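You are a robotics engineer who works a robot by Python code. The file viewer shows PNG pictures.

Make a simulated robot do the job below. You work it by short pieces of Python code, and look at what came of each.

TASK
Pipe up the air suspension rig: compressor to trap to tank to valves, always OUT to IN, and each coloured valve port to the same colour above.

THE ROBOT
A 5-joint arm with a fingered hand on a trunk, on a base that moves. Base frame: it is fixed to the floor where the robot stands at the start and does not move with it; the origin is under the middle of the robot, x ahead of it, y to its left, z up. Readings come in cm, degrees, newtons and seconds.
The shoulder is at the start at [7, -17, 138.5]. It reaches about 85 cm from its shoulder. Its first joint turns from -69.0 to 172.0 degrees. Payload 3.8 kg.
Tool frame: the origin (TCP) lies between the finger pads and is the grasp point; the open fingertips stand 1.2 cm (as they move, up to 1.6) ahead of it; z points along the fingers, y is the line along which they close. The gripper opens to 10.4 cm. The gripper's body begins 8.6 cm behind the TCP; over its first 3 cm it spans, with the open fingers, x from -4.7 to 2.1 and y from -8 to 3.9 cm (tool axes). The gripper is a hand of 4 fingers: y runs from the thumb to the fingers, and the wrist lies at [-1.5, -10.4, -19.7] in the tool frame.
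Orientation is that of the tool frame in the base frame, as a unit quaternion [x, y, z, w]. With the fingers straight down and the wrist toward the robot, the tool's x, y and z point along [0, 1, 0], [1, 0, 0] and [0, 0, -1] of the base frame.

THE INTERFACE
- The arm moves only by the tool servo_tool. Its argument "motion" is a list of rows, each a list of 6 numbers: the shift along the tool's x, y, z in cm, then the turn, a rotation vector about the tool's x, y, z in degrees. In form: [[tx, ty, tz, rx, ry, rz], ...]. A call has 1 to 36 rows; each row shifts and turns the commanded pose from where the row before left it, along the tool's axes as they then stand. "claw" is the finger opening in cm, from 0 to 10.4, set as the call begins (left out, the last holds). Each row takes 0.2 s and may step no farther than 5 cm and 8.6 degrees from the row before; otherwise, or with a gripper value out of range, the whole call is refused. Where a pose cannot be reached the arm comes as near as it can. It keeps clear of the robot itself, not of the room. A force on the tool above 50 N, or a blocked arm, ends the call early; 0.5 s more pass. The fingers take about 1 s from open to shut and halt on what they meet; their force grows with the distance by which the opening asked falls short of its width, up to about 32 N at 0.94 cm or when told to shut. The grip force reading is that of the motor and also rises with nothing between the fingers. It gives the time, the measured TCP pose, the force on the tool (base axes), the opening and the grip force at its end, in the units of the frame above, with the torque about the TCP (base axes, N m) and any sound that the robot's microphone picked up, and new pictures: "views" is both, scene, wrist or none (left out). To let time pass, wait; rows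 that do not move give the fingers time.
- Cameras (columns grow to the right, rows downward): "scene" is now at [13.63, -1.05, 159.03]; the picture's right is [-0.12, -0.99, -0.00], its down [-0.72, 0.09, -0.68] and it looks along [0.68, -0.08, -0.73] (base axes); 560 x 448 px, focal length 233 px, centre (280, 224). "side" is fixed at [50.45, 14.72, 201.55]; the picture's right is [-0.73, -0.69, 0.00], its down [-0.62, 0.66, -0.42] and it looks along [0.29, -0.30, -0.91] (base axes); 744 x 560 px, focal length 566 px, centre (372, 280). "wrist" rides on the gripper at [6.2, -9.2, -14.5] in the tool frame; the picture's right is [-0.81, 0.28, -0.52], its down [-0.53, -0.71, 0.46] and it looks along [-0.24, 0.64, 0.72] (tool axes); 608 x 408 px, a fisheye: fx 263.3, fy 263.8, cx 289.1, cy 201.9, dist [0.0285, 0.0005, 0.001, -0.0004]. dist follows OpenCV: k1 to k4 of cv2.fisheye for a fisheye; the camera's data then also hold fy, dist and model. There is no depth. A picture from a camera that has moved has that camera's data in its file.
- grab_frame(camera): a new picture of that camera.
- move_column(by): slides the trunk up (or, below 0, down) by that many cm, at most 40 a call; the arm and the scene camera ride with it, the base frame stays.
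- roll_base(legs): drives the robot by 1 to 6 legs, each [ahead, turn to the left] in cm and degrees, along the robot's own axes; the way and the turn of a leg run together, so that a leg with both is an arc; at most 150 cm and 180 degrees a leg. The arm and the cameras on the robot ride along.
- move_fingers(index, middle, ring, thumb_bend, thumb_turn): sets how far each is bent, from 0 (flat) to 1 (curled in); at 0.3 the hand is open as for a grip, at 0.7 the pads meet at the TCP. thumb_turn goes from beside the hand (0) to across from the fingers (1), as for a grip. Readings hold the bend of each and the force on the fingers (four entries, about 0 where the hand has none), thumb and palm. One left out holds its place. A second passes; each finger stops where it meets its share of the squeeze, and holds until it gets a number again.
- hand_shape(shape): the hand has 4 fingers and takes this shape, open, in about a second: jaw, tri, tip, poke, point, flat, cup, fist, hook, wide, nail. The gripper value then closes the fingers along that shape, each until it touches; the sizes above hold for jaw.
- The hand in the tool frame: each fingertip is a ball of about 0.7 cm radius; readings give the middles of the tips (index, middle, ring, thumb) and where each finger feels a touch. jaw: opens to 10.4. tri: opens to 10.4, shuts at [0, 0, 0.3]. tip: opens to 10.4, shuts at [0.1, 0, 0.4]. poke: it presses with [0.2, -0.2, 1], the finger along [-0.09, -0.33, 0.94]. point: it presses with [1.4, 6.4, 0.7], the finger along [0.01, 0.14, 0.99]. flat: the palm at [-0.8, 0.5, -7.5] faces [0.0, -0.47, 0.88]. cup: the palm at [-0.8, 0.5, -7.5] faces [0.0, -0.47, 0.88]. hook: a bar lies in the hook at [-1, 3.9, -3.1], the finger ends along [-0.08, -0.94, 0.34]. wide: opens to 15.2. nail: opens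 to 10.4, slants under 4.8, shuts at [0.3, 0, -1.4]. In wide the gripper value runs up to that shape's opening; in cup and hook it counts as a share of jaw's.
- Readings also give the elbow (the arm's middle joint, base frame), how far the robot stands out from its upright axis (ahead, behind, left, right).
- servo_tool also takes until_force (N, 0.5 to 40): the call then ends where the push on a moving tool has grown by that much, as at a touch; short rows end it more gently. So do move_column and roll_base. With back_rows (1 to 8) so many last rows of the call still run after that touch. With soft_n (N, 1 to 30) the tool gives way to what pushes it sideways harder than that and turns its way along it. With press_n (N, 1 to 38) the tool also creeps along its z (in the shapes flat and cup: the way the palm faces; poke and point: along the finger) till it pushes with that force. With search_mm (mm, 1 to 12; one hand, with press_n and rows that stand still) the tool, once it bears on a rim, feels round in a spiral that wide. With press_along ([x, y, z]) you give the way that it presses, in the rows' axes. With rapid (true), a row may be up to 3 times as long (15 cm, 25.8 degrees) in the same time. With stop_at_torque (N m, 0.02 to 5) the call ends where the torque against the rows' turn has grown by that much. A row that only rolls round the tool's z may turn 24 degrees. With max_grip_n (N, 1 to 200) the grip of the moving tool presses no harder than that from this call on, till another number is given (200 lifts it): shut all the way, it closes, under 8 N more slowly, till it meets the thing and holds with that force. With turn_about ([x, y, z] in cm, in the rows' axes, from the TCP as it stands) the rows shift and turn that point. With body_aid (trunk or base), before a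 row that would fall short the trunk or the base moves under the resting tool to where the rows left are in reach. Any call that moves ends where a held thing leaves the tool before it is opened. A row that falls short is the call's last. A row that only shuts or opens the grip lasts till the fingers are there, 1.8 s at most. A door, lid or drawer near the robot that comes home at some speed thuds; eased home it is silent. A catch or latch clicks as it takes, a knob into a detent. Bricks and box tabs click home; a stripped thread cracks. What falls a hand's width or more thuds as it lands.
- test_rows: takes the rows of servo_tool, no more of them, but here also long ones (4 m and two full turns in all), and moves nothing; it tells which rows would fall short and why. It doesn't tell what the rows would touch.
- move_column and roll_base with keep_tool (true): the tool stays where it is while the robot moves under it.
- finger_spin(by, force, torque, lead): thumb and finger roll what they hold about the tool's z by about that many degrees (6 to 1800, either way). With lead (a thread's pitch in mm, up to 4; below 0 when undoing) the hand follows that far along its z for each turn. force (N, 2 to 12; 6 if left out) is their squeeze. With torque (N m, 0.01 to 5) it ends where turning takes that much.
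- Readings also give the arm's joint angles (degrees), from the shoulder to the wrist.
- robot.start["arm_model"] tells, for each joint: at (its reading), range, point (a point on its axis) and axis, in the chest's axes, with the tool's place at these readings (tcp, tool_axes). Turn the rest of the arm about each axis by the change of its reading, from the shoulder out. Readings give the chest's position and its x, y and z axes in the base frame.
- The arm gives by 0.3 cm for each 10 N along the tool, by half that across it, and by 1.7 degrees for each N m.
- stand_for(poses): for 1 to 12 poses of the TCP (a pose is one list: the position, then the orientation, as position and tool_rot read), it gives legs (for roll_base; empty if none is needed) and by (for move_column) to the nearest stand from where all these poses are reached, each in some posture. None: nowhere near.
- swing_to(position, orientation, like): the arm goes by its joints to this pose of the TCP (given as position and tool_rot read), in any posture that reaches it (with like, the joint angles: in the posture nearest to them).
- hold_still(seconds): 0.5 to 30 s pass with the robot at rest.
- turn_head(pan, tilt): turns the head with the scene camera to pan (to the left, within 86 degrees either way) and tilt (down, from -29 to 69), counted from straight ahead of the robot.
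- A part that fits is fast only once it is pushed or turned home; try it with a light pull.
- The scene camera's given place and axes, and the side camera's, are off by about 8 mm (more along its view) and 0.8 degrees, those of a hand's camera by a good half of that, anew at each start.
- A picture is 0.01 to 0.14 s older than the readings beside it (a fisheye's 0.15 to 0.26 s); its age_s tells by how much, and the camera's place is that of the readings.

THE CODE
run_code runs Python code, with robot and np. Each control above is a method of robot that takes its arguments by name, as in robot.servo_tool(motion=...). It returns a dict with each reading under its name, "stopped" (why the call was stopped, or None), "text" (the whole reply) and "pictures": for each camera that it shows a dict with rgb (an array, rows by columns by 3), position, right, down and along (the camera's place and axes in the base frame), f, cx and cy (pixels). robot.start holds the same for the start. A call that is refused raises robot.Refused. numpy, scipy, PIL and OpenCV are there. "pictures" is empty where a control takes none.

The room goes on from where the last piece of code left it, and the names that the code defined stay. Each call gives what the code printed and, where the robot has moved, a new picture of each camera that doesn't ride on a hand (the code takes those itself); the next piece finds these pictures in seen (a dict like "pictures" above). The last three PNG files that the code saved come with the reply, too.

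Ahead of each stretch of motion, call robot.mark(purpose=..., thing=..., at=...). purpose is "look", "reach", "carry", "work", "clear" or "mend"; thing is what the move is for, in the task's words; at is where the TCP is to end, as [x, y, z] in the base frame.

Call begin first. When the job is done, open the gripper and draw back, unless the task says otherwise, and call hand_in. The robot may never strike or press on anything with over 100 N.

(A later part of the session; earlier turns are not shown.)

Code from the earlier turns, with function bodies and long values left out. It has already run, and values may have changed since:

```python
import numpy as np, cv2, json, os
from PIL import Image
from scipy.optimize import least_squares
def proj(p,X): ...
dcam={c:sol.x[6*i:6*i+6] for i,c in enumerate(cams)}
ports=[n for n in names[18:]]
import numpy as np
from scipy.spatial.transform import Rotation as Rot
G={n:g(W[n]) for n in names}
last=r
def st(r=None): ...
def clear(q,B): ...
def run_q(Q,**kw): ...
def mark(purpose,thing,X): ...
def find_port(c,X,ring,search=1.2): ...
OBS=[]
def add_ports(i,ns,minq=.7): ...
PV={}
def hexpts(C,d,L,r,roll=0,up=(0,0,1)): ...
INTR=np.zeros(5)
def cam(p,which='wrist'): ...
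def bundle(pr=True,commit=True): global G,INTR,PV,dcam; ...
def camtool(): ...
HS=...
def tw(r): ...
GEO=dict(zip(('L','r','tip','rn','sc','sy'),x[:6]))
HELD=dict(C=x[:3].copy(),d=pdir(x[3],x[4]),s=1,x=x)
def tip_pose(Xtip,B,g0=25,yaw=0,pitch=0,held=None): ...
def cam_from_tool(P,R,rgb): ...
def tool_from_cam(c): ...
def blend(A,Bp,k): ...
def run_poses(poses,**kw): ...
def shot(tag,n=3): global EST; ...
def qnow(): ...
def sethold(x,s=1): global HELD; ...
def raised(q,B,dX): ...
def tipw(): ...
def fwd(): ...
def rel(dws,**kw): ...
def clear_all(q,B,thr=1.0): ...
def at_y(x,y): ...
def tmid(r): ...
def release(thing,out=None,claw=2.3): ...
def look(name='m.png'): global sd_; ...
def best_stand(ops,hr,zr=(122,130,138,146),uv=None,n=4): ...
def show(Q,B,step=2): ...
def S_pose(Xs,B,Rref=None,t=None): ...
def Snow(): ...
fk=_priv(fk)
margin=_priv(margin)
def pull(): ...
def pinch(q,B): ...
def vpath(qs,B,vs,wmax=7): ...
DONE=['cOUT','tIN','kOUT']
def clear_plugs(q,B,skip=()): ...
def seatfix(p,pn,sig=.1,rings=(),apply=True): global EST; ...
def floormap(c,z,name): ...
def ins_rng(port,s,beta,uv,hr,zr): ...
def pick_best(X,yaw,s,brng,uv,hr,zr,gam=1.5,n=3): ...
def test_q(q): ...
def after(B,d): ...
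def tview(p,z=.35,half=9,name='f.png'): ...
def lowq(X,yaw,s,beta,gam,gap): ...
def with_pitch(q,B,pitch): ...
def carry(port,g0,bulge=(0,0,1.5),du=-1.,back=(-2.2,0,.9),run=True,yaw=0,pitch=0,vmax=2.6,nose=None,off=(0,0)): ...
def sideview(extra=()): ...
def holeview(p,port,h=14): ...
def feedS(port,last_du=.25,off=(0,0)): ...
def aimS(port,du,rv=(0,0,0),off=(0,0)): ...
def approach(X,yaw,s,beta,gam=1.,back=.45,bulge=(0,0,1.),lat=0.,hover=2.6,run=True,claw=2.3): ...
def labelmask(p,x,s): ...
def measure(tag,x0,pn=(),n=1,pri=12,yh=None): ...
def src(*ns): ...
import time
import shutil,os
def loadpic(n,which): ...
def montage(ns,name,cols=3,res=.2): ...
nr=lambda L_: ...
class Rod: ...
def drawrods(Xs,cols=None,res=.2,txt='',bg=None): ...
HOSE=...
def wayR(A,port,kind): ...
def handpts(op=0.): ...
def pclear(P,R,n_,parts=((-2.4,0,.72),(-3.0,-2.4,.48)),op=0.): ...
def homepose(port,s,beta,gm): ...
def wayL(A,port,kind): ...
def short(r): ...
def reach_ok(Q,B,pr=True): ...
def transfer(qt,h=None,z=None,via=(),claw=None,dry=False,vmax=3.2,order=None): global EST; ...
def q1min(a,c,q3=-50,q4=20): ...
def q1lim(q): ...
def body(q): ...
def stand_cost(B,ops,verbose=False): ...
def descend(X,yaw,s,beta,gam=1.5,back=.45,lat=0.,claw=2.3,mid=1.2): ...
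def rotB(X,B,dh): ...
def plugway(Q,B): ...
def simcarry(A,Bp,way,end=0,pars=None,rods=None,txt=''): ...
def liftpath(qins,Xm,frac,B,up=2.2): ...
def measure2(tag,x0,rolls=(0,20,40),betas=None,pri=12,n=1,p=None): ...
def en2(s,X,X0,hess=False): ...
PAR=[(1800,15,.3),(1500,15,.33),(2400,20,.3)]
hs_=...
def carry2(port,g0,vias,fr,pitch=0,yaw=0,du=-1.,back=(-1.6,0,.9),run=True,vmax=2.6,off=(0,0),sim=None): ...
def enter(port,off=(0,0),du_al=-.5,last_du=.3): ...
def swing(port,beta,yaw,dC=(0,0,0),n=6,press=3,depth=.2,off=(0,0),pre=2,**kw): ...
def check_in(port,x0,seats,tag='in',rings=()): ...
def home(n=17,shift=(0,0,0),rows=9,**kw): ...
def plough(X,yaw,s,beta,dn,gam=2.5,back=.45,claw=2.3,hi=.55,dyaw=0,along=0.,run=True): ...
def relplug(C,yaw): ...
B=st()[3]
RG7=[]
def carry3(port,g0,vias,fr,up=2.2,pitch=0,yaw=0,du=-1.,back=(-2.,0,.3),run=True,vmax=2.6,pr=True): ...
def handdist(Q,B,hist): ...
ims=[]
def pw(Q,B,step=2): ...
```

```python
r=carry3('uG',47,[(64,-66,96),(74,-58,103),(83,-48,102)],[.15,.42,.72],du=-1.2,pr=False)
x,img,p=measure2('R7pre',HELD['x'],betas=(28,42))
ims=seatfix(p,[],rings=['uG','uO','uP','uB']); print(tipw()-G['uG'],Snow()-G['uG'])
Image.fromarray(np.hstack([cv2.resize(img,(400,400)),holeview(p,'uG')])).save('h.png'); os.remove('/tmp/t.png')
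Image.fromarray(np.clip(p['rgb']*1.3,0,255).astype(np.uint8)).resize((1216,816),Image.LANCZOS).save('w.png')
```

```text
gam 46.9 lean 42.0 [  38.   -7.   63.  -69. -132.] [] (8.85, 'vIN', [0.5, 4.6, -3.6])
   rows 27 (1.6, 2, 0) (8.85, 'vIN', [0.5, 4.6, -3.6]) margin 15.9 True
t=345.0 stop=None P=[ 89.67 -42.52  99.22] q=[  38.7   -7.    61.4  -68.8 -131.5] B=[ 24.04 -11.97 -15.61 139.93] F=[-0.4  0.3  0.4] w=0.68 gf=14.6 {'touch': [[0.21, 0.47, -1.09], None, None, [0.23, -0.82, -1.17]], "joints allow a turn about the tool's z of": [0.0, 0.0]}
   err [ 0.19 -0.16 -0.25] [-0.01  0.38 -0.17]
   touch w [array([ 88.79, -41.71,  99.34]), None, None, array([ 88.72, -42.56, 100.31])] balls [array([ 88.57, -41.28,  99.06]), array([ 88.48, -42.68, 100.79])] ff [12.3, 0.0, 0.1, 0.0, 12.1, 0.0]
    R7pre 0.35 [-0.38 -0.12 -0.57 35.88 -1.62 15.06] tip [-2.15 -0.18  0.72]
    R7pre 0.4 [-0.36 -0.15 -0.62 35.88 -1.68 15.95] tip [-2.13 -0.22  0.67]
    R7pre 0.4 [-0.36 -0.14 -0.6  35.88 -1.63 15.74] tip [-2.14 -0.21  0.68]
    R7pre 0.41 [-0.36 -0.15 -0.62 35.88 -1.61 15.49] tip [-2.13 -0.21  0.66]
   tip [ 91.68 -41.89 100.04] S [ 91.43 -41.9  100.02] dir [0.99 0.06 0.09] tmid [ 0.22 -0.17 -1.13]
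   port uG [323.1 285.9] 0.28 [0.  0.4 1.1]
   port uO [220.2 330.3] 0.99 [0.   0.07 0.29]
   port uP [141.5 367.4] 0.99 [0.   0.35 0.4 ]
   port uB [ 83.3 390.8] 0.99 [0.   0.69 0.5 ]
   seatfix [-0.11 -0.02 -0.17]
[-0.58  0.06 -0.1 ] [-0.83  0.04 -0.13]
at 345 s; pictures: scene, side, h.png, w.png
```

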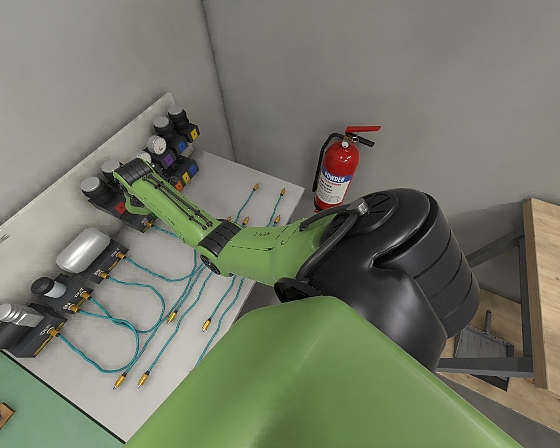

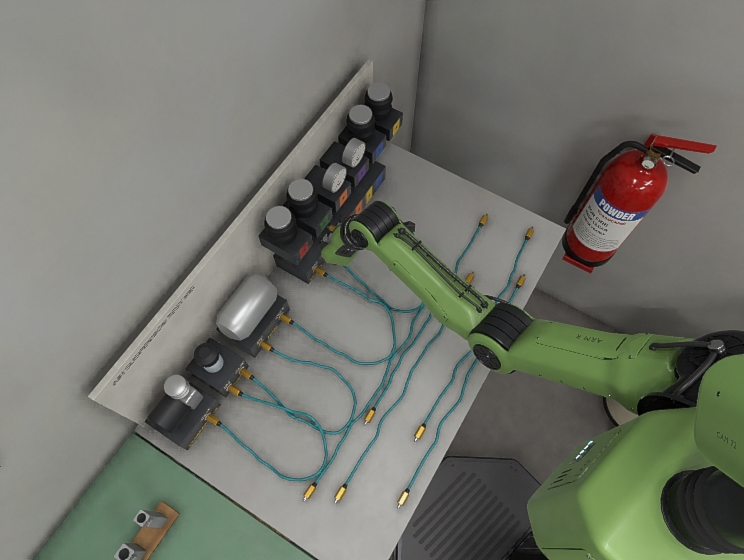

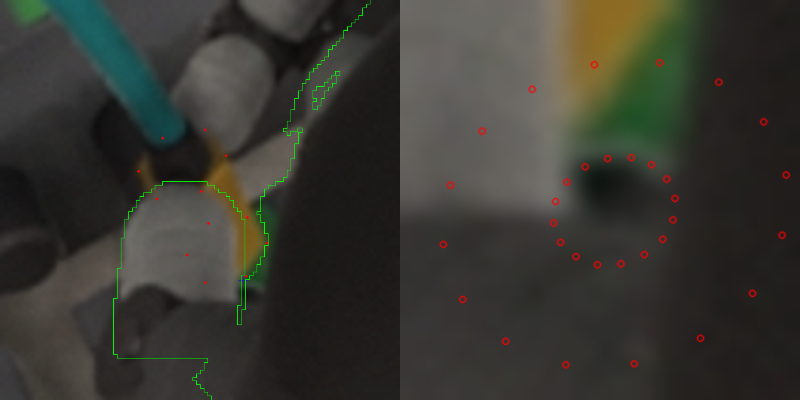

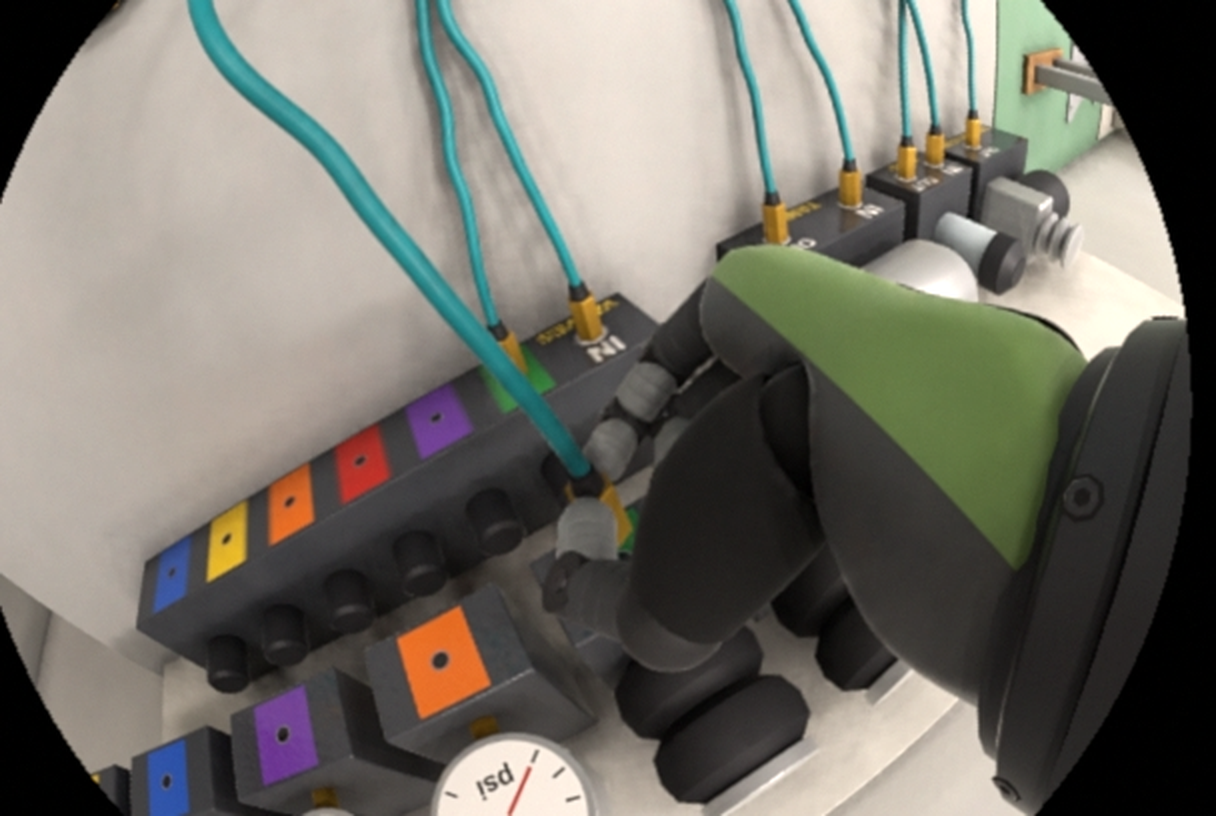

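```python
G_old={k:v.copy() for k,v in G.items()}; keep=(dict(dcam),INTR.copy(),dict(PV),list(OBS))
add_ports(112,['uO','uP','uB','lP','lR','lO','lY','lB'],.85)
add_ports(110,['uP','uB','uY','lY','lB'],.85)
add_ports(99,['uR','lG','lP','lR','lO','lY'],.85)
add_ports(103,['uR','uG','uO','uP','uB'],.85)
add_ports(101,['uR','uG','lG','lP','lR','lO'],.85)
t0=time.time(); bundle(); print(time.time()-t0)
print({k:(G[k]-G_old[k]).round(2).tolist() for k in ports})
```

```text
112 uO [220.2 330.3] 0.99 [0.   0.13 0.23]
112 uP [141.5 367.4] 0.99 [0.   0.42 0.33]
112 uB [ 83.3 390.8] 0.99 [0.   0.75 0.41]
112 lP [218.  208.8] 0.95 [0.  0.  0.3]
112 lR [180.1 230.3] 0.95 [0.   0.1  0.42]
112 lO [144.8 250.9] 0.96 [0.   0.19 0.55]
112 lY [113.3 269.5] 0.96 [0.   0.35 0.64]
112 lB [ 86.  286.1] 0.92 [0.   0.62 0.75]
110 uP [419.5   4.8] 0.97 [ 0.   -0.07  0.02]
110 uB [421.8  50.6] 0.97 [ 0.   -0.08  0.01]
110 uY [421.9  93.2] 0.97 [ 0.   -0.01  0.  ]
110 lY [342.8  27.2] 0.97 [ 0.   -0.14  0.07]
110 lB [346.6  53.8] 0.95 [ 0.   -0.07  0.07]
99 uR [390.3 363.2] 0.99 [ 0.   -0.25 -0.  ]
99 lG [218.8 303.6] 0.98 [ 0.   -0.33  0.01]
99 lP [174.5 330.8] 0.98 [ 0.   -0.34  0.02]
99 lR [133.5 354.7] 0.98 [ 0.   -0.33  0.06]
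99 lO [ 97.3 374.8] 0.97 [ 0.   -0.33  0.1 ]
99 lY [ 66.4 391.3] 0.97 [ 0.   -0.28  0.13]
103 uR [420.6  62.3] 0.96 [ 0.   -0.16  0.12]
103 uG [458.8  71.1] 0.97 [ 0.   -0.22  0.15]
103 uO [488.3  79.4] 0.93 [ 0.   -0.29  0.18]
103 uP [511.4  86.8] 0.85 [ 0.   -0.29  0.21]
103 uB [529.5  93.3] 0.71 [ 0.   -0.33  0.22]
101 uR [512.1  56.7] 0.96 [ 0.   -0.2  -0.08]
101 uG [544.9  76.7] 0.97 [ 0.   -0.26 -0.09]
101 lG [507.2 132.2] 0.94 [ 0.   -0.24 -0.1 ]
101 lP [524.5 141.3] 0.91 [ 0.   -0.3  -0.14]
101 lR [540.  149.8] 0.89 [ 0.   -0.32 -0.13]
101 lO [554.2 157.9] 0.9 [ 0.   -0.39 -0.12]
cost 81.2 {'side': array([-0.38, -0.24,  0.03,  0.27,  0.2 , -0.33]), 'scene': array([-0.24, -0.01, -0.43,  0.16,  0.61,  0.3 ]), 'wrist': array([ 0.  ,  0.12,  1.55, -0.05,  0.13, -0.55])} intr [ 0.33  0.66  0.63 -0.03  0.  ] sd wrist [0.05 0.04 0.06 0.12 0.12 0.05] sd cOUT [0.06 0.05 0.05]
{'side': 0.23, 'scene': 0.14, 0: 0.18, 1: 0.23, 2: 0.16, 3: 0.21, 18: 0.4, 5: 0.1, 8: 0.06, 11: 0.06, 13: 0.05, 17: 0.06, 36: 0.1, 72: 0.1, 73: 0.1, 112: 0.33, 110: 0.13, 99: 0.08, 103: 0.18, 101: 0.06, ('tip', 2): 0.48} L1 [ 79.31 -11.23  85.7 ] cOUT [92.07  1.6  87.59] uY [ 92.44 -71.46  99.99]
pv {0: array([-0.11, -0.13,  0.18]), 1: array([ 0.03,  0.09, -0.08]), 2: array([-0.04,  0.01, -0.1 ]), 3: array([-0.03, -0.11,  0.04]), 18: array([0.06, 0.02, 0.06]), 5: array([-0.02, -0.07, -0.1 ]), 8: array([0.05, 0.01, 0.11]), 11: array([-0.04, -0.07, -0.05]), 13: array([ 0.01, -0.02, -0.01]), 17: array([ 0.  , -0.03, -0.02]), 36: array([ 0.02,  0.05, -0.08]), 72: array([ 0.03,  0.04, -0.05]), 73: array([-0.08,  0.01, -0.03]), 112: array([-0.21, -0.14,  0.  ]), 110: array([-0.03, -0.01,  0.04]), 99: array([0.13, 0.2 , 0.01]), 103: array([ 0.09,  0.09, -0.14]), 101: array([0.07, 0.06, 0.05])}
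14.791224479675293
{'cOUT': [-0.0, -0.05, -0.0], 'tIN': [0.0, -0.03, -0.01], 'tOUT': [0.01, -0.02, -0.01], 'kIN': [0.05, -0.03, -0.0], 'kOUT': [0.07, -0.04, -0.01], 'vIN': [0.12, -0.07, -0.01], 'lG': [0.14, -0.1, -0.0], 'lP': [0.12, -0.11, -0.01], 'lR': [0.15, -0.14, -0.01], 'lO': [0.18, -0.18, -0.01], 'lY': [0.2, -0.19, -0.01], 'lB': [0.25, -0.13, 0.0], 'uR': [0.11, -0.03, 0.01], 'uG': [0.14, -0.05, 0.01], 'uO': [0.16, -0.11, 0.01], 'uP': [0.21, -0.08, 0.03], 'uB': [0.27, -0.08, 0.03], 'uY': [0.25, -0.12, 0.02]}
at 345 s; pictures: none, as the robot has not moved
```

```python
CT=camtool(); P,R=p['tool']; EST=blend((P,R),tool_from_cam(cam(p)),.35)
def viewfix(p,pn,minq=.85,sig=.2,sr=.15):
    """hand pose from all free ports in view"""
    global EST
    c=cam_from_tool(*EST,p['rgb']); ob=[]
    for n_ in pn:
        uv0=proj(c,G[n_])
        if not (8<uv0[0]<600 and 8<uv0[1]<400): continue
        uv,ql,d=find_port(c,G[n_],False)
        if ql>minq and np.linalg.norm(d)<1.1: ob.append((n_,uv))
    P,R=EST
    def mk(z): return P+z[:3],Rot.from_rotvec(np.radians(z[3:])).as_matrix()@R
    def f(z): c=cam_from_tool(*mk(z),None); return np.r_[z[:3]/sig,z[3:]/sr,np.concatenate([(proj(c,G[n_])-uv)/.3 for n_,uv in ob])]
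    so=least_squares(f,np.zeros(6)); EST=mk(so.x); sd=np.sqrt(np.diag(np.linalg.inv(so.jac.T@so.jac)))
    print('   viewfix',[o[0] for o in ob],so.x.round(2),'sd',sd[:3],'rms px',round(float(np.sqrt((so.fun[6:]**2).mean())*.3),2))
COL=['lG','lP','lR','lO','lY','lB','uR','uG','uO','uP','uB','uY']
viewfix(p,[n for n in COL if n not in DONE and n!='uG'])
x,img,p=measure2('R7pre',HELD['x'],rolls=(0,15,30,45),betas=(30,40),p=p); print(tipw()-G['uG'],Snow()-G['uG'])
for y_ in (-.12,-.17,-.22): sethold(at_y(x,y_),-1); print(y_,HELD['C'],Snow()-G['uG'])
sethold(x,-1)
def plugview(p,port,h=24,sc_=16):
    c=cam_from_tool(*EST,np.clip(p['rgb']*1.8,0,255).astype(np.uint8)); C=EST[0]+EST[1]@HELD['C']; d=EST[1]@HELD['d']; uv=proj(c,C+d*.6); u0,v0=int(uv[0])-h,int(uv[1])-h
    im=np.array(Image.fromarray(c['rgb']).crop((u0,v0,u0+2*h,v0+2*h)).resize((2*h*sc_,)*2,Image.BICUBIC)); f=lambda X:tuple(int(round(v)) for v in (proj(c,X)-[u0,v0])*sc_)
    H_=hexpts(C,d,GEO['L'],GEO['r'],HELD['x'][5],EST[1]@[0,0,-1.])
    for X in H_: cv2.circle(im,f(X),3,(255,0,0),-1)
    for a in np.linspace(0,6.283,20): cv2.circle(im,f(G[port]+[0,.3*np.cos(a),.3*np.sin(a)]),2,(0,255,255),-1)
    cv2.drawMarker(im,f(Snow()),(0,0,255),cv2.MARKER_CROSS,20,2); cv2.line(im,f(G[port]),f(G[port]-[4,0,0]),(0,255,255),1); return im
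Image.fromarray(plugview(p,'uG')).save('h.png')
```

```text
viewfix ['lP', 'lR', 'lO', 'lY', 'lB', 'uO', 'uP', 'uB'] [-0.19 -0.08  0.01  0.13 -0.08 -0.27] sd [0.04 0.02 0.03] rms px 0.13
    R7pre 0.4 [-0.37 -0.13 -0.75 36.23 -1.21 16.16] tip [-2.14 -0.18  0.55]
    R7pre 0.4 [-0.37 -0.13 -0.75 36.26 -1.2  16.28] tip [-2.14 -0.18  0.54]
    R7pre 0.4 [-0.36 -0.14 -0.77 36.32 -1.14 16.72] tip [-2.13 -0.19  0.53]
    R7pre 0.41 [-0.35 -0.15 -0.78 36.26 -1.25 16.33] tip [-2.12 -0.19  0.51]
   tip [ 91.43 -41.97 100.06] S [ 91.18 -41.98 100.04] dir [1.   0.05 0.08] tmid [ 0.22 -0.17 -1.13]
[-0.86  0.05  0.07] [-1.11  0.04  0.05]
-0.12 [-0.38 -0.12 -0.73] [-1.1   0.04  0.04]
-0.17 [-0.34 -0.17 -0.81] [-1.18  0.03  0.1 ]
-0.22 [-0.3  -0.22 -0.89] [-1.26  0.02  0.16]
at 345 s; pictures: h.png
```

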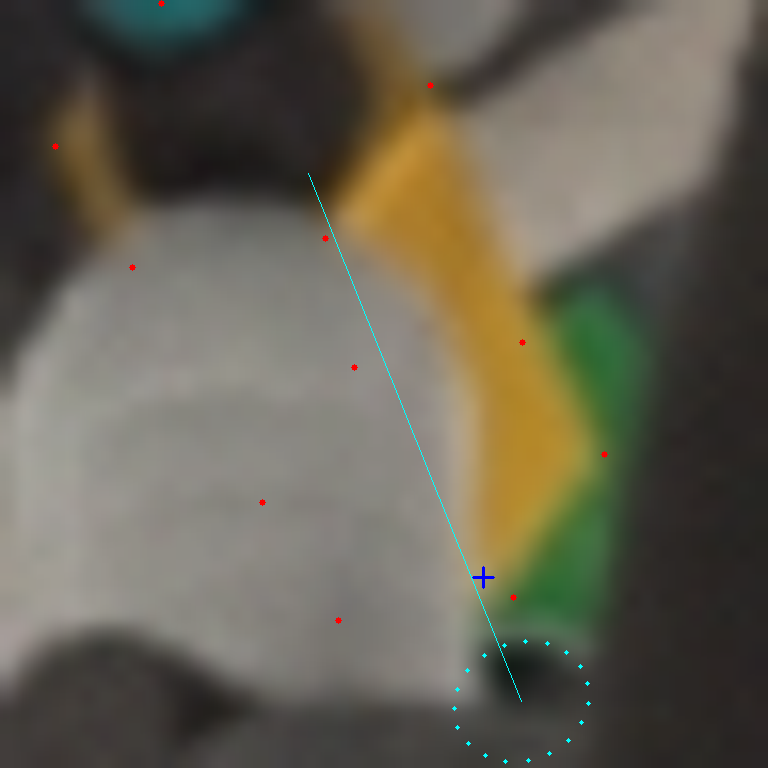

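```python
sethold(at_y(x,-.15),-1)
def enter(port,off=(0,0),du_al=-.5,last_du=.3,sq=0.):
    """line the nipple's ball up on the way forward and feed it in till a light touch"""
    B=st()[3]; Sa=Snow(); Ra=EST[1].copy(); T=G[port]+[0,off[0],off[1]]; d0=Sa-T; assert d0[0]<du_al-.1 and np.linalg.norm(d0[1:])<.9,d0
    d=Ra@HELD['d']; ax=np.cross(d,[1,0,0]); ax=ax/np.linalg.norm(ax)*np.arccos(d[0])*sq
    way=[(T+np.r_[d0[0]+(du_al-d0[0])*a,d0[1:]*(1-w)],w) for a,w in ((.3,.5),(.65,.9),(1,1))]+[(T+[u_,0,0],1) for u_ in np.arange(du_al+.12,last_du,.12)]
    ps=[S_pose(X,B,Rot.from_rotvec(ax*w).as_matrix()@Ra) for X,w in way]; assert all(np.linalg.norm(o['x'])<6 for o in ps); print('   clear',clear_all(ps[-1]['q'],B,.8),clear_plugs(ps[-1]['q'],B),'dir',ps[-1]['R']@HELD['d'],ps[-1]['q'].round(0),'body',round(body(ps[-1]['q']),1))
    r=run_poses([(o['P'],o['R']) for o in ps],until_force=2); tw(r); print('   S-port',Snow()-G[port]); return r
def check_in(port,x0,seats=(),tag='in',free=()):
    p=shot(tag,1)
    if free: viewfix(p,free)
    x,img,p=measure2(tag,x0,rolls=(x0[5],),p=p); ims=seatfix(p,seats) if seats else []; t=tmid(last)
    if t is not None: x=at_y(x,.5*(t[1]-.03)+.5*min(x[1],t[1]+.05)); sethold(x,HELD['s'])
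    print('   hold',x,'tip-port',tipw()-G[port],'S',Snow()-G[port],'dir',EST[1]@HELD['d'])
    Image.fromarray(plugview(p,port)).save('h.png'); return x
def free(*ex): return [n for n in COL if n not in DONE and n not in ex]
mark('work','plug into the green port above',EST[0]+[2,0,0])
r=enter('uG',sq=.7,last_du=.45)
x=check_in('uG',HELD['x'],free=free('uG'))
```

```text
clear [(7, 11, 0.29), (8, 11, 0.79)] (8.77, 'vIN', [0.5, 4.6, -3.6]) dir [1.   0.02 0.02] [  45.   -7.   52.  -68. -128.] body 8.9
t=347.0 stop=stopped in row 7: the force on the tool changed by as much as was asked; the commanded pose now lies on the row's line, as far along as the tool got P=[ 90.32 -42.6   99.39] q=[  43.2   -7.    54.8  -69.8 -128.7] B=[ 24.01 -11.98 -15.61 139.93] F=[ 0.5 -1.1  0.2] w=0.72 gf=14.5 {'touch': [[0.08, 0.52, -1.14], None, None, [0.18, -0.76, -1.05]], "joints allow a turn about the tool's z of": [0.0, 0.0], 'stopped in row 7': "the force on the tool changed by as much as was asked; the commanded pose now lies on the row's line, as far along as the tool got"}
   err [-0.57 -0.07  0.15] [-0.22 -0.02  0.52]
   touch w [array([ 89.54, -41.64,  99.63]), None, None, array([ 89.54, -42.64, 100.44])] balls [array([ 89.13, -41.26,  99.35]), array([ 89.21, -42.77, 101.02])] ff [12.6, 0.0, 0.0, 0.0, 13.4, 0.0]
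   S-port [-0.24 -0.05  0.15]
   viewfix ['lP', 'lR', 'lO', 'lY', 'lB', 'uO', 'uP', 'uB'] [ 0.15  0.07 -0.02 -0.1   0.14  0.09] sd [0.04 0.02 0.03] rms px 0.09
    in 0.68 [-0.41 -0.08 -0.62 36.06 -3.47 15.31] tip [-2.18 -0.21  0.66]
   tip [ 92.63 -41.98 100.05] S [ 92.38 -41.98 100.03] dir [1.   0.   0.05] tmid [ 0.13 -0.12 -1.09]
   hold [-0.38 -0.12 -0.68 36.06 -3.47 15.31] tip-port [0.28 0.03 0.11] S [0.03 0.03 0.09] dir [1.   0.   0.05]
at 347 s; pictures: scene, side, h.png
```

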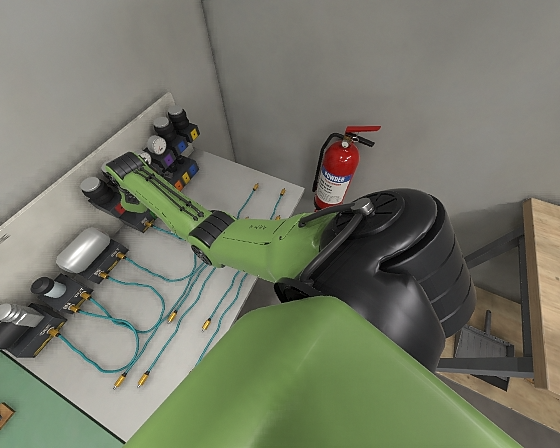

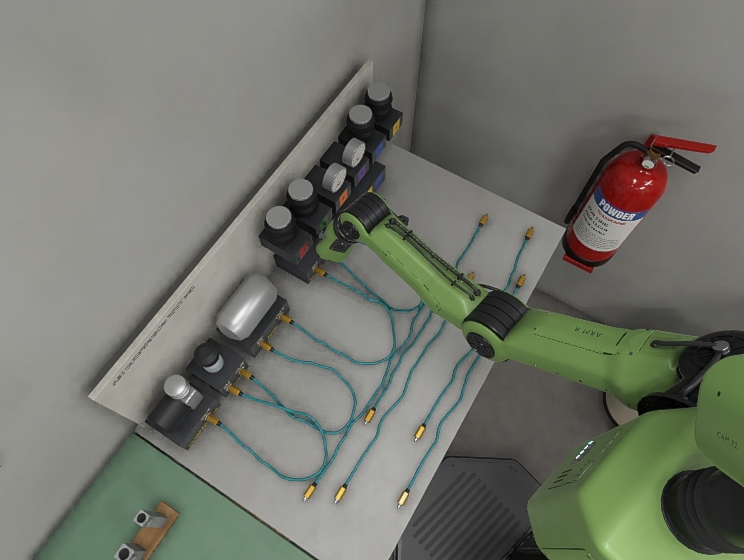

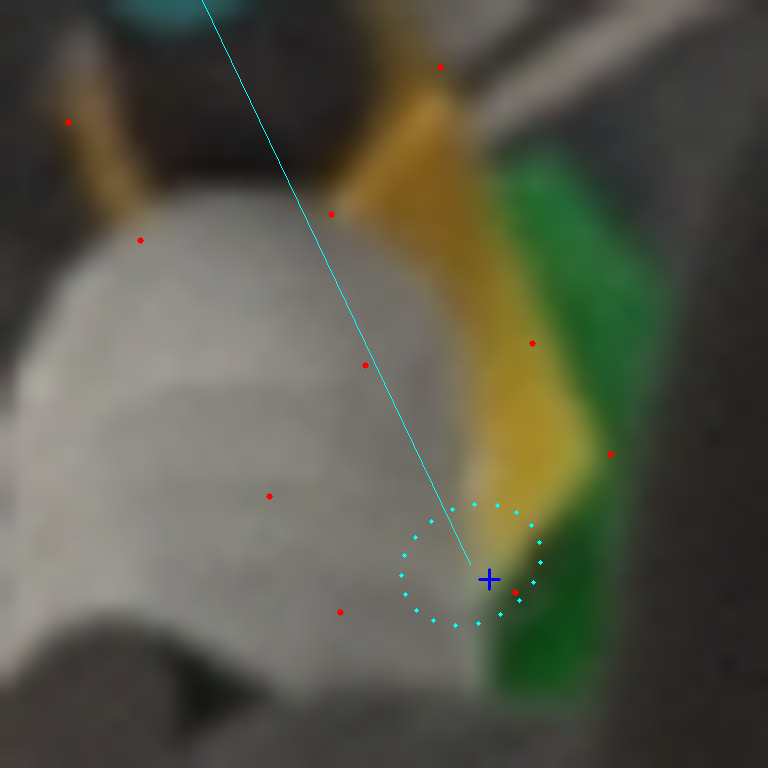

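```python
r=rel([[0,-.01,-.04]]*2+[[0,0,0]]*2,press_n=4,press_along=fwd()); tw(r)
x=check_in('uG',HELD['x'],free=free('uG'))
```

```text
t=348.3 stop=None P=[ 90.61 -42.45  99.21] q=[  43.7   -7.1   53.5  -69.2 -128.6] B=[ 23.85 -11.98 -15.61 139.82] F=[-3.1 -1.4  0.5] w=0.66 gf=31.8 {'mean force': [-2.86, -0.88, 0.73], 'touch': [[-0.01, 0.58, -0.92], None, None, [0.07, -0.76, -0.92]], "joints allow a turn about the tool's z of": [0.0, 0.0]}
   touch w [array([ 90.04, -41.54,  99.32]), None, None, array([ 90.01, -42.52, 100.24])] balls [array([ 89.44, -41.13,  99.13]), array([ 89.45, -42.73, 100.74])] ff [26.7, 0.0, 0.0, 0.0, 27.5, 0.0]
   viewfix ['lP', 'lR', 'lO', 'lY', 'lB', 'uO', 'uP', 'uB'] [ 0.08  0.04  0.04 -0.09  0.09  0.13] sd [0.04 0.02 0.03] rms px 0.09
    in 0.72 [-0.38 -0.07 -0.52 35.73 -5.38 14.97] tip [-2.15 -0.27  0.75]
   tip [ 92.84 -42.    99.95] S [ 92.59 -42.    99.93] dir [ 1.   -0.02  0.08] tmid [ 0.03 -0.09 -0.92]
   hold [-0.36 -0.09 -0.56 35.73 -5.38 14.97] tip-port [ 0.5   0.01 -0.  ] S [ 0.25  0.01 -0.02] dir [ 1.   -0.02  0.08]
at 348 s; pictures: scene, side, h.png
```

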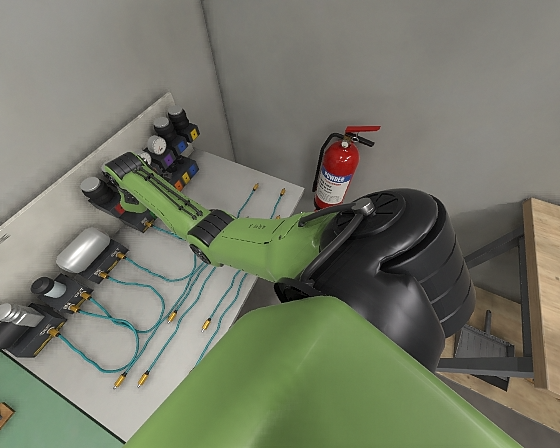

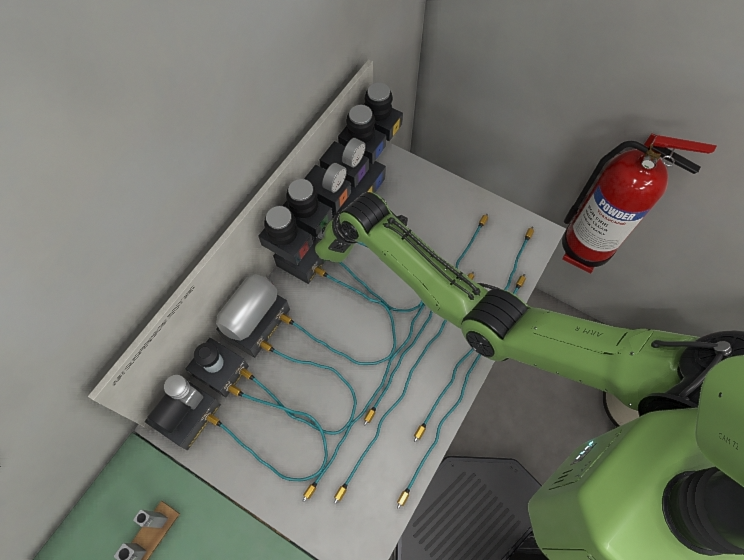

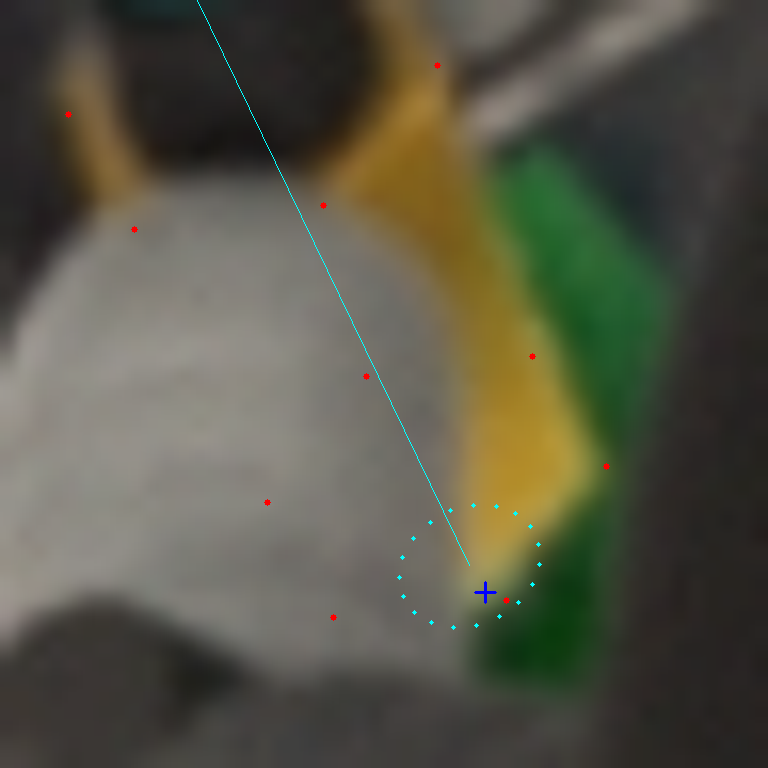

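```python
r=home(17,(0,0,.05),10); print(r.get('heard'), tipw()-G['uG'])
if r.get('heard')=='snap': r=pull(); tw(r)
```

```text
t=350.4 stop=None P=[ 91.3  -42.36  99.31] q=[  46.9   -7.2   47.1  -66.3 -128.3] B=[ 23.58 -12.05 -15.62 140.07] F=[-14.7  -0.8   2.5] w=0.65 gf=31.8 {'mean force': [-10.85, -2.33, 1.03], 'touch': [[0.05, 0.56, -1.07], None, None, [0.23, -0.81, -1.0]], "joints allow a turn about the tool's z of": [0.0, 0.0], 'heard': 'snap'}
   touch w [array([ 90.59, -41.41,  99.5 ]), None, None, array([ 90.53, -42.49, 100.35])] balls [array([ 90.1 , -41.17,  99.27]), array([ 89.96, -42.69, 100.84])] ff [29.1, 0.0, 0.0, 0.0, 31.8, 0.0]
snap [1.14 0.02 0.03]
t=352.2 stop=None P=[ 91.2  -42.54  99.38] q=[  44.7   -7.1   51.9  -68.3 -128.5] B=[ 24.01 -12.08 -15.61 139.93] F=[ 3.4 -2.6  1.3] w=0.41 gf=32.0 {'mean force': [2.43, -1.92, 0.91], 'touch': [[0.09, 0.52, -1.16], None, None, [-0.06, -0.81, -0.93]], "joints allow a turn about the tool's z of": [0.0, 0.0]}
   pull: moved -0.11 F [ 2.  -2.4  0.9]
   touch w [array([ 90.4 , -41.57,  99.62]), None, None, array([ 90.68, -42.57, 100.5 ])] balls [array([ 90.11, -41.44,  99.29]), array([ 90.11, -42.8 , 101.04])] ff [25.8, 0.0, 0.0, 0.1, 28.4, 0.0]
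at 352 s; pictures: scene, side
```

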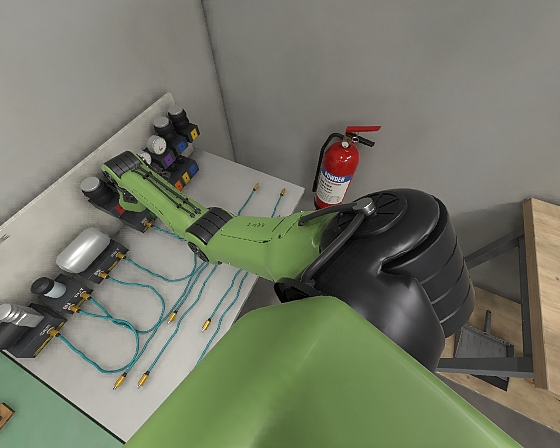

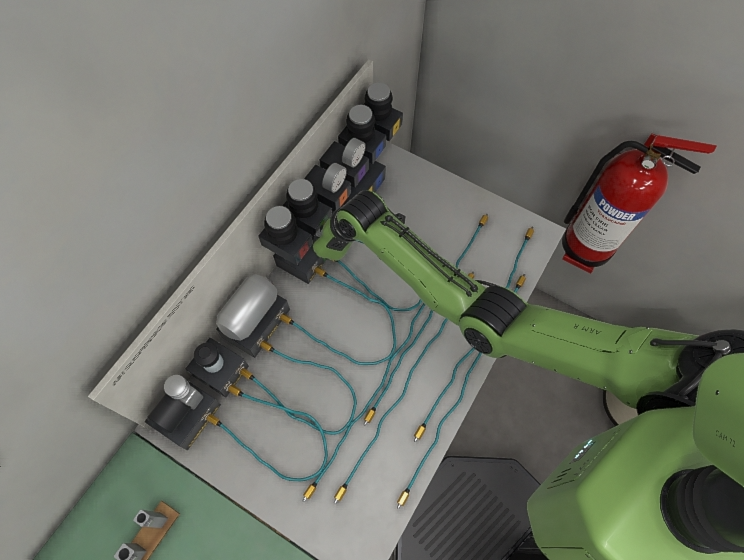

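```python
DONE.append('uG')
r=release('plug in the green port above',out=[-4.2,3.2,4.6],claw=2.1); tw(r); assert not short(r)
p=shot('after uG',2); viewfix(p,free()); ims=seatfix(p,['uG','lG'],apply=False); Image.fromarray(np.hstack(ims)).save('h.png'); look()
for gm in (15,20,25,30,35):
    P,R=homepose('lP',1,26,gm); print(gm,round(pclear(P,R,'uG'),2),round(pclear(P,R,'uG',((-16,-3,.3),)),2))
t0=time.time()
for uv in ((24,-12),(24,-24),(18,-22)):
    print('==',uv)
    for nm,X_,ya,s_,be in (('L8',(55.2,-18.28),90,1,22),('L9',(51.14,-5.98),98,1,26),('L6',(61.87,-.29),90,1,26),('L5',(64.,-15.8),90,1,24),('L4',(65.,2.6),88,1,26),('R8',(54.3,-71.6),-92,-1,44),('R9',(51.6,-62),-95,-1,44),('R5',(66,-69),-88,-1,44),('R4',(66,-51),-90,-1,44)):
        print(nm,best_stand([('pick',X_,ya,s_,be)],range(10,70,6) if s_>0 else range(-50,30,6),(128,140,148),uv=uv,n=3))
print(time.time()-t0)
```

```text
t=354.4 stop=None P=[ 91.18 -42.41  99.44] q=[  44.8   -7.1   51.8  -68.3 -128.4] B=[ 24.1  -12.09 -15.6  139.9 ] F=[0.1 0.3 0.1] w=2.16 gf=0.0 {'mean force': [0.55, -0.82, -0.5], "joints allow a turn about the tool's z of": [0.0, 0.0]}
rows 8 minclear (0.37, 7, 11) at 0 margin 13.0
 tcp [[90.9, -42.3, 99.6], [90.2, -41.8, 100.1], [89.4, -41.3, 100.8], [88.7, -40.7, 101.5], [88.1, -40.2, 102.4], [87.6, -39.7, 103.2], [87.2, -39.4, 103.7], [87.0, -39.3, 104.0]] [ 87.02 -39.27 103.96]
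t=356.4 stop=None P=[ 86.65 -39.02 103.84] q=[  35.8  -10.1   77.1  -84.9 -129.2] B=[ 24.11 -12.1  -15.61 139.9 ] F=[-0.6  0.2 -0.4] w=2.16 gf=0.1 {"joints allow a turn about the tool's z of": [0.0, 0.0]}
   err [-0.37  0.25 -0.12] [ 0.03 -0.12  0.17]
   touch w [] balls [array([ 85.51, -37.16, 103.26]), array([ 85.58, -39.83, 105.91])] ff [0.0, 0.0, 0.1, 0.0, 0.1, 0.0]
   viewfix ['lP', 'lR', 'lO', 'lY', 'lB', 'uO', 'uP', 'uB'] [ 0.14  0.   -0.15 -0.08  0.12  0.03] sd [0.06 0.03 0.04] rms px 0.1
   seat uG [-0.02 -0.03 -0.02] roll 36 cost 0.96
   seat lG [-0.01  0.06 -0.01] roll 21 cost 1.36
   seatfix [0.01 0.   0.01]
[([91.49, 1.6], 1.0, 88), ([91.46, -5.51], 1.0, 89), ([67.06, 2.54], 86.0, 98), ([66.18, -69.33], 93.0, 52), ([64.91, -15.86], 91.0, 86), ([61.9, -53.82], 91.0, 63), ([61.87, -0.33], 91.0, 96), ([55.37, -71.87], 92.0, 52), ([54.59, -18.4], 91.0, 86), ([51.73, -59.43], 92.0, 59), ([51.17, -6.03], 99.0, 44)]
15 2.06 -3.05
20 2.34 -1.93
25 2.79 -0.8
30 3.39 0.34
35 4.09 1.46
== (24, -12)
L8 [(0.1, 28, 140), (0.4, 28, 148), (1.1, 34, 148)]
L9 [(7.0, 46, 148), (9.0, 46, 140), (12.8, 52, 148)]
L6 [(2.2, 34, 148), (4.4, 28, 148), (5.1, 40, 128)]
L5 [(0.5, 40, 148), (0.7, 34, 140), (0.9, 34, 148)]
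L4 [(4.8, 28, 148), (5.0, 34, 148), (5.4, 34, 140)]
R8 [(0.0, -32, 140), (0.0, -32, 148), (0.0, -26, 140)]
R9 [(2.8, -50, 148), (3.1, -44, 148), (3.2, -44, 140)]
R5 [(0.0, -26, 128), (0.2, -32, 128), (0.2, -20, 128)]
R4 [(15.9, 22, 128), (26.1, 16, 128), (27.3, -2, 128)]
== (24, -24)
L8 [(12.1, 40, 148), (12.3, 40, 140), (18.9, 34, 148)]
L9 [(39.6, 58, 148), (43.6, 58, 140), (48.7, 64, 148)]
L6 [(22.6, 40, 148), (26.1, 46, 148), (27.1, 46, 140)]
L5 [(0.1, 28, 148), (0.9, 34, 140), (1.0, 22, 148)]
L4 [(29.0, 40, 148), (32.2, 46, 148), (32.5, 64, 128)]
R8 [(2.9, -44, 148), (3.3, -44, 140), (4.3, -32, 128)]
R9 [(19.1, -38, 148), (20.9, -38, 140), (22.0, -44, 148)]
R5 [(7.6, -8, 128), (7.6, -2, 128), (8.5, -14, 128)]
R4 [(70.2, 28, 128), (81.5, -20, 148), (86.2, -26, 148)]
== (18, -22)
L8 [(1.1, 34, 140), (1.2, 34, 148), (2.2, 28, 148)]
L9 [(11.0, 52, 140), (11.1, 52, 148), (12.3, 52, 128)]
L6 [(8.9, 34, 148), (8.9, 58, 128), (9.4, 52, 128)]
L5 [(0.0, 40, 140), (0.1, 40, 148), (0.2, 34, 148)]
L4 [(5.8, 64, 128), (8.1, 58, 128), (10.8, 52, 128)]
R8 [(4.4, -14, 128), (4.6, -20, 128), (5.3, -8, 128)]
R9 [(25.8, -38, 148), (30.7, -38, 140), (31.4, -32, 148)]
R5 [(1.8, 10, 128), (2.3, 16, 128), (2.5, 4, 128)]
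R4 [(26.1, 28, 128), (45.2, 22, 128), (57.3, 16, 128)]
38.64630365371704
at 356 s; pictures: scene, side, h.png, m.png
```

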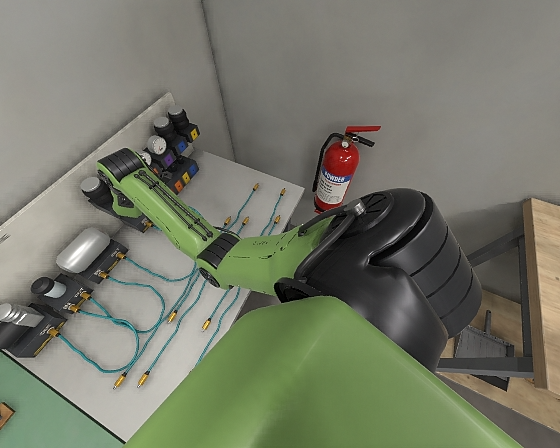

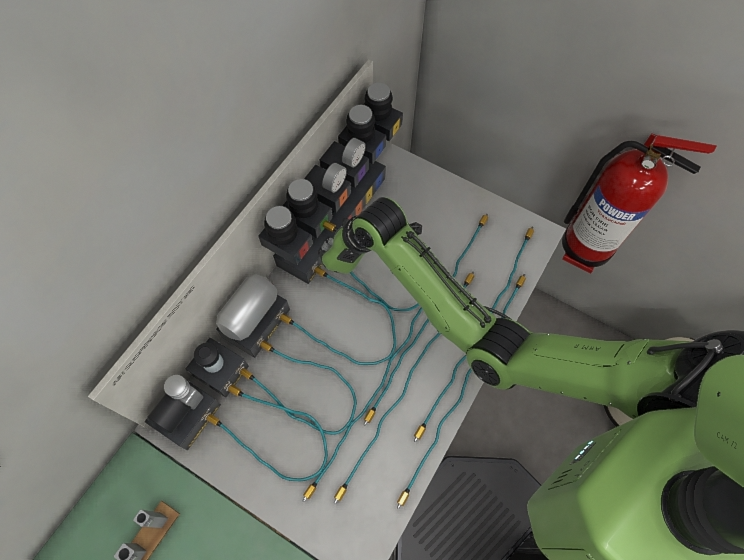

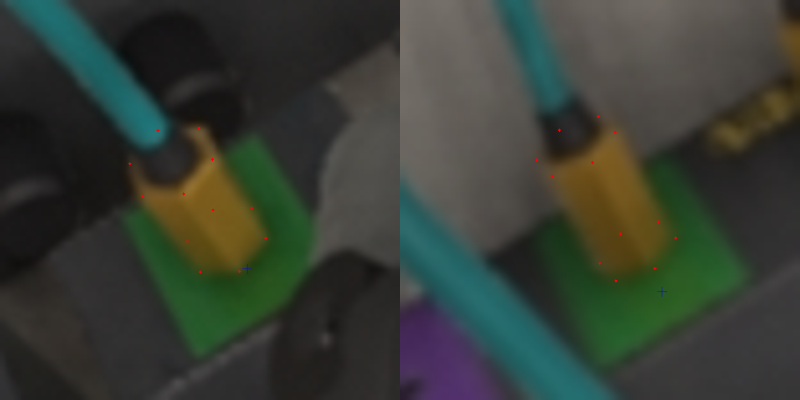

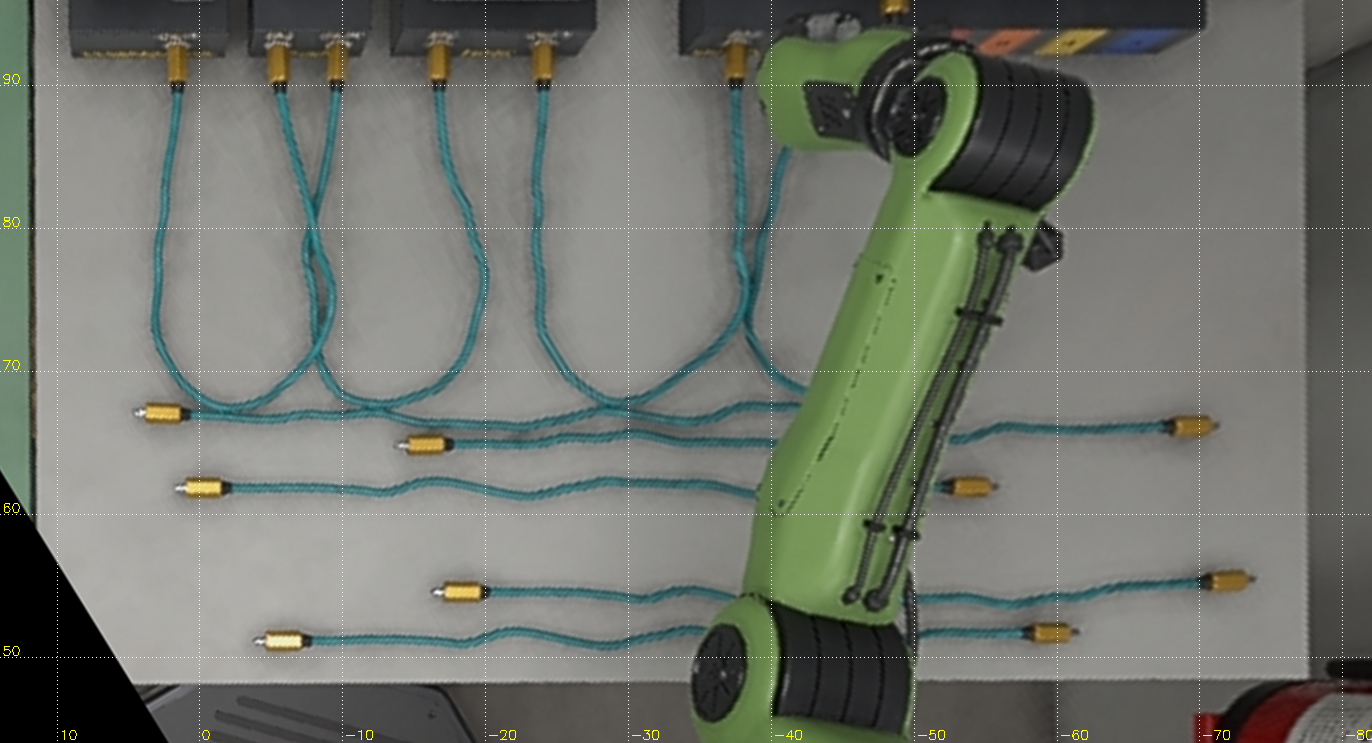

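```python
HOSE[8]=((54.59,-18.4),(55.37,-71.87)); HOSE[9]=((51.17,-6.03),(51.73,-59.43)); HOSE[6]=((61.87,-.33),(61.9,-53.82)); HOSE[5]=((64.91,-15.86),(66.18,-69.33)); HOSE[4]=((67.06,2.54),(67.8,-51.))
PAR=[(1600,15,.33),(1300,18,.38),(2000,15,.3)]
def wayR(A,port):
    v=G[port][1]; u0,v0=A; return [(u0,v0,88.5,-90,3),(u0+(86-u0)*.22,v0+(v-v0)*.15,96,-80,7),(u0+(86-u0)*.56,v0+(v-v0)*.45,103,-55,7),(86,v-3,101,-15,3),(91,v,100,0,0)]
t0=time.time(); ims=[]; LE={}
for hn,port in ((8,'uP'),(9,'uR'),(9,'uO'),(9,'uY'),(6,'uR'),(6,'uO'),(5,'uR'),(5,'uY'),(5,'uB'),(4,'uR'),(4,'uY'),(4,'uB')):
    a=Rod(*HOSE[hn],*PAR[0]).move(1,wayR(HOSE[hn][1],port),ds=1.2); X_,ya=a.end(0); LE[hn,port]=a
    bs=min((best_stand([('pick',X_[:2],ya,1,be)],range(22,75,6),(132,140,148),n=1)[0],be) for be in (16,26))
    print(hn,port,X_[:2],ya,bs); ims.append(drawrods([a.X],txt=f'{hn} {port}'))
Image.fromarray(np.vstack([np.hstack(ims[i:i+3]) for i in (0,3,6,9)])).save('a.png')
for nm in (9,6,4):
    print('R',nm,[(be,best_stand([('pick',HOSE[nm][1],-90,-1,be)],range(-55,30,5),(110,116,122,134,146),n=2)) for be in (38,44)])
print(time.time()-t0)
```

```text
8 uP [ 55.1 -25.5] 125 ((0.0, 52, 148), 16)
9 uR [50.5 -8.4] 135 ((0.5, 64, 148), 16)
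9 uO [ 54.  -19.1] 128 ((0.0, 64, 148), 26)
9 uY [ 58.7 -37.3] 118 ((0.0, 46, 148), 16)
6 uR [61.1 -0.9] 103 ((0.2, 46, 148), 26)
6 uO [ 62.8 -12.6] 110 ((0.2, 46, 132), 16)
5 uR [61.7 -7.5] 87 ((0.8, 34, 132), 26)
5 uY [ 66.3 -33.1] 103 ((0.0, 34, 140), 16)
5 uB [ 65.4 -26. ] 105 ((0.0, 40, 140), 26)
4 uR [66.9  1.9] 92 ((0.2, 28, 148), 26)
4 uY [ 69.4 -31.9] 98 ((0.0, 46, 148), 26)
4 uB [ 69.  -24.7] 99 ((0.1, 46, 148), 16)
R 9 [(38, [(0.0, -45, 134), (0.0, -40, 116)]), (44, [(0.3, -45, 146), (0.3, -35, 116)])]
R 6 [(38, [(0.0, 0, 122), (0.1, -5, 122)]), (44, [(1.7, -5, 116), (2.8, 0, 116)])]
R 4 [(38, [(0.0, 5, 122), (0.3, 0, 116)]), (44, [(0.3, 5, 116), (1.4, 15, 122)])]
86.69064545631409
at 356 s; pictures: a.png
```

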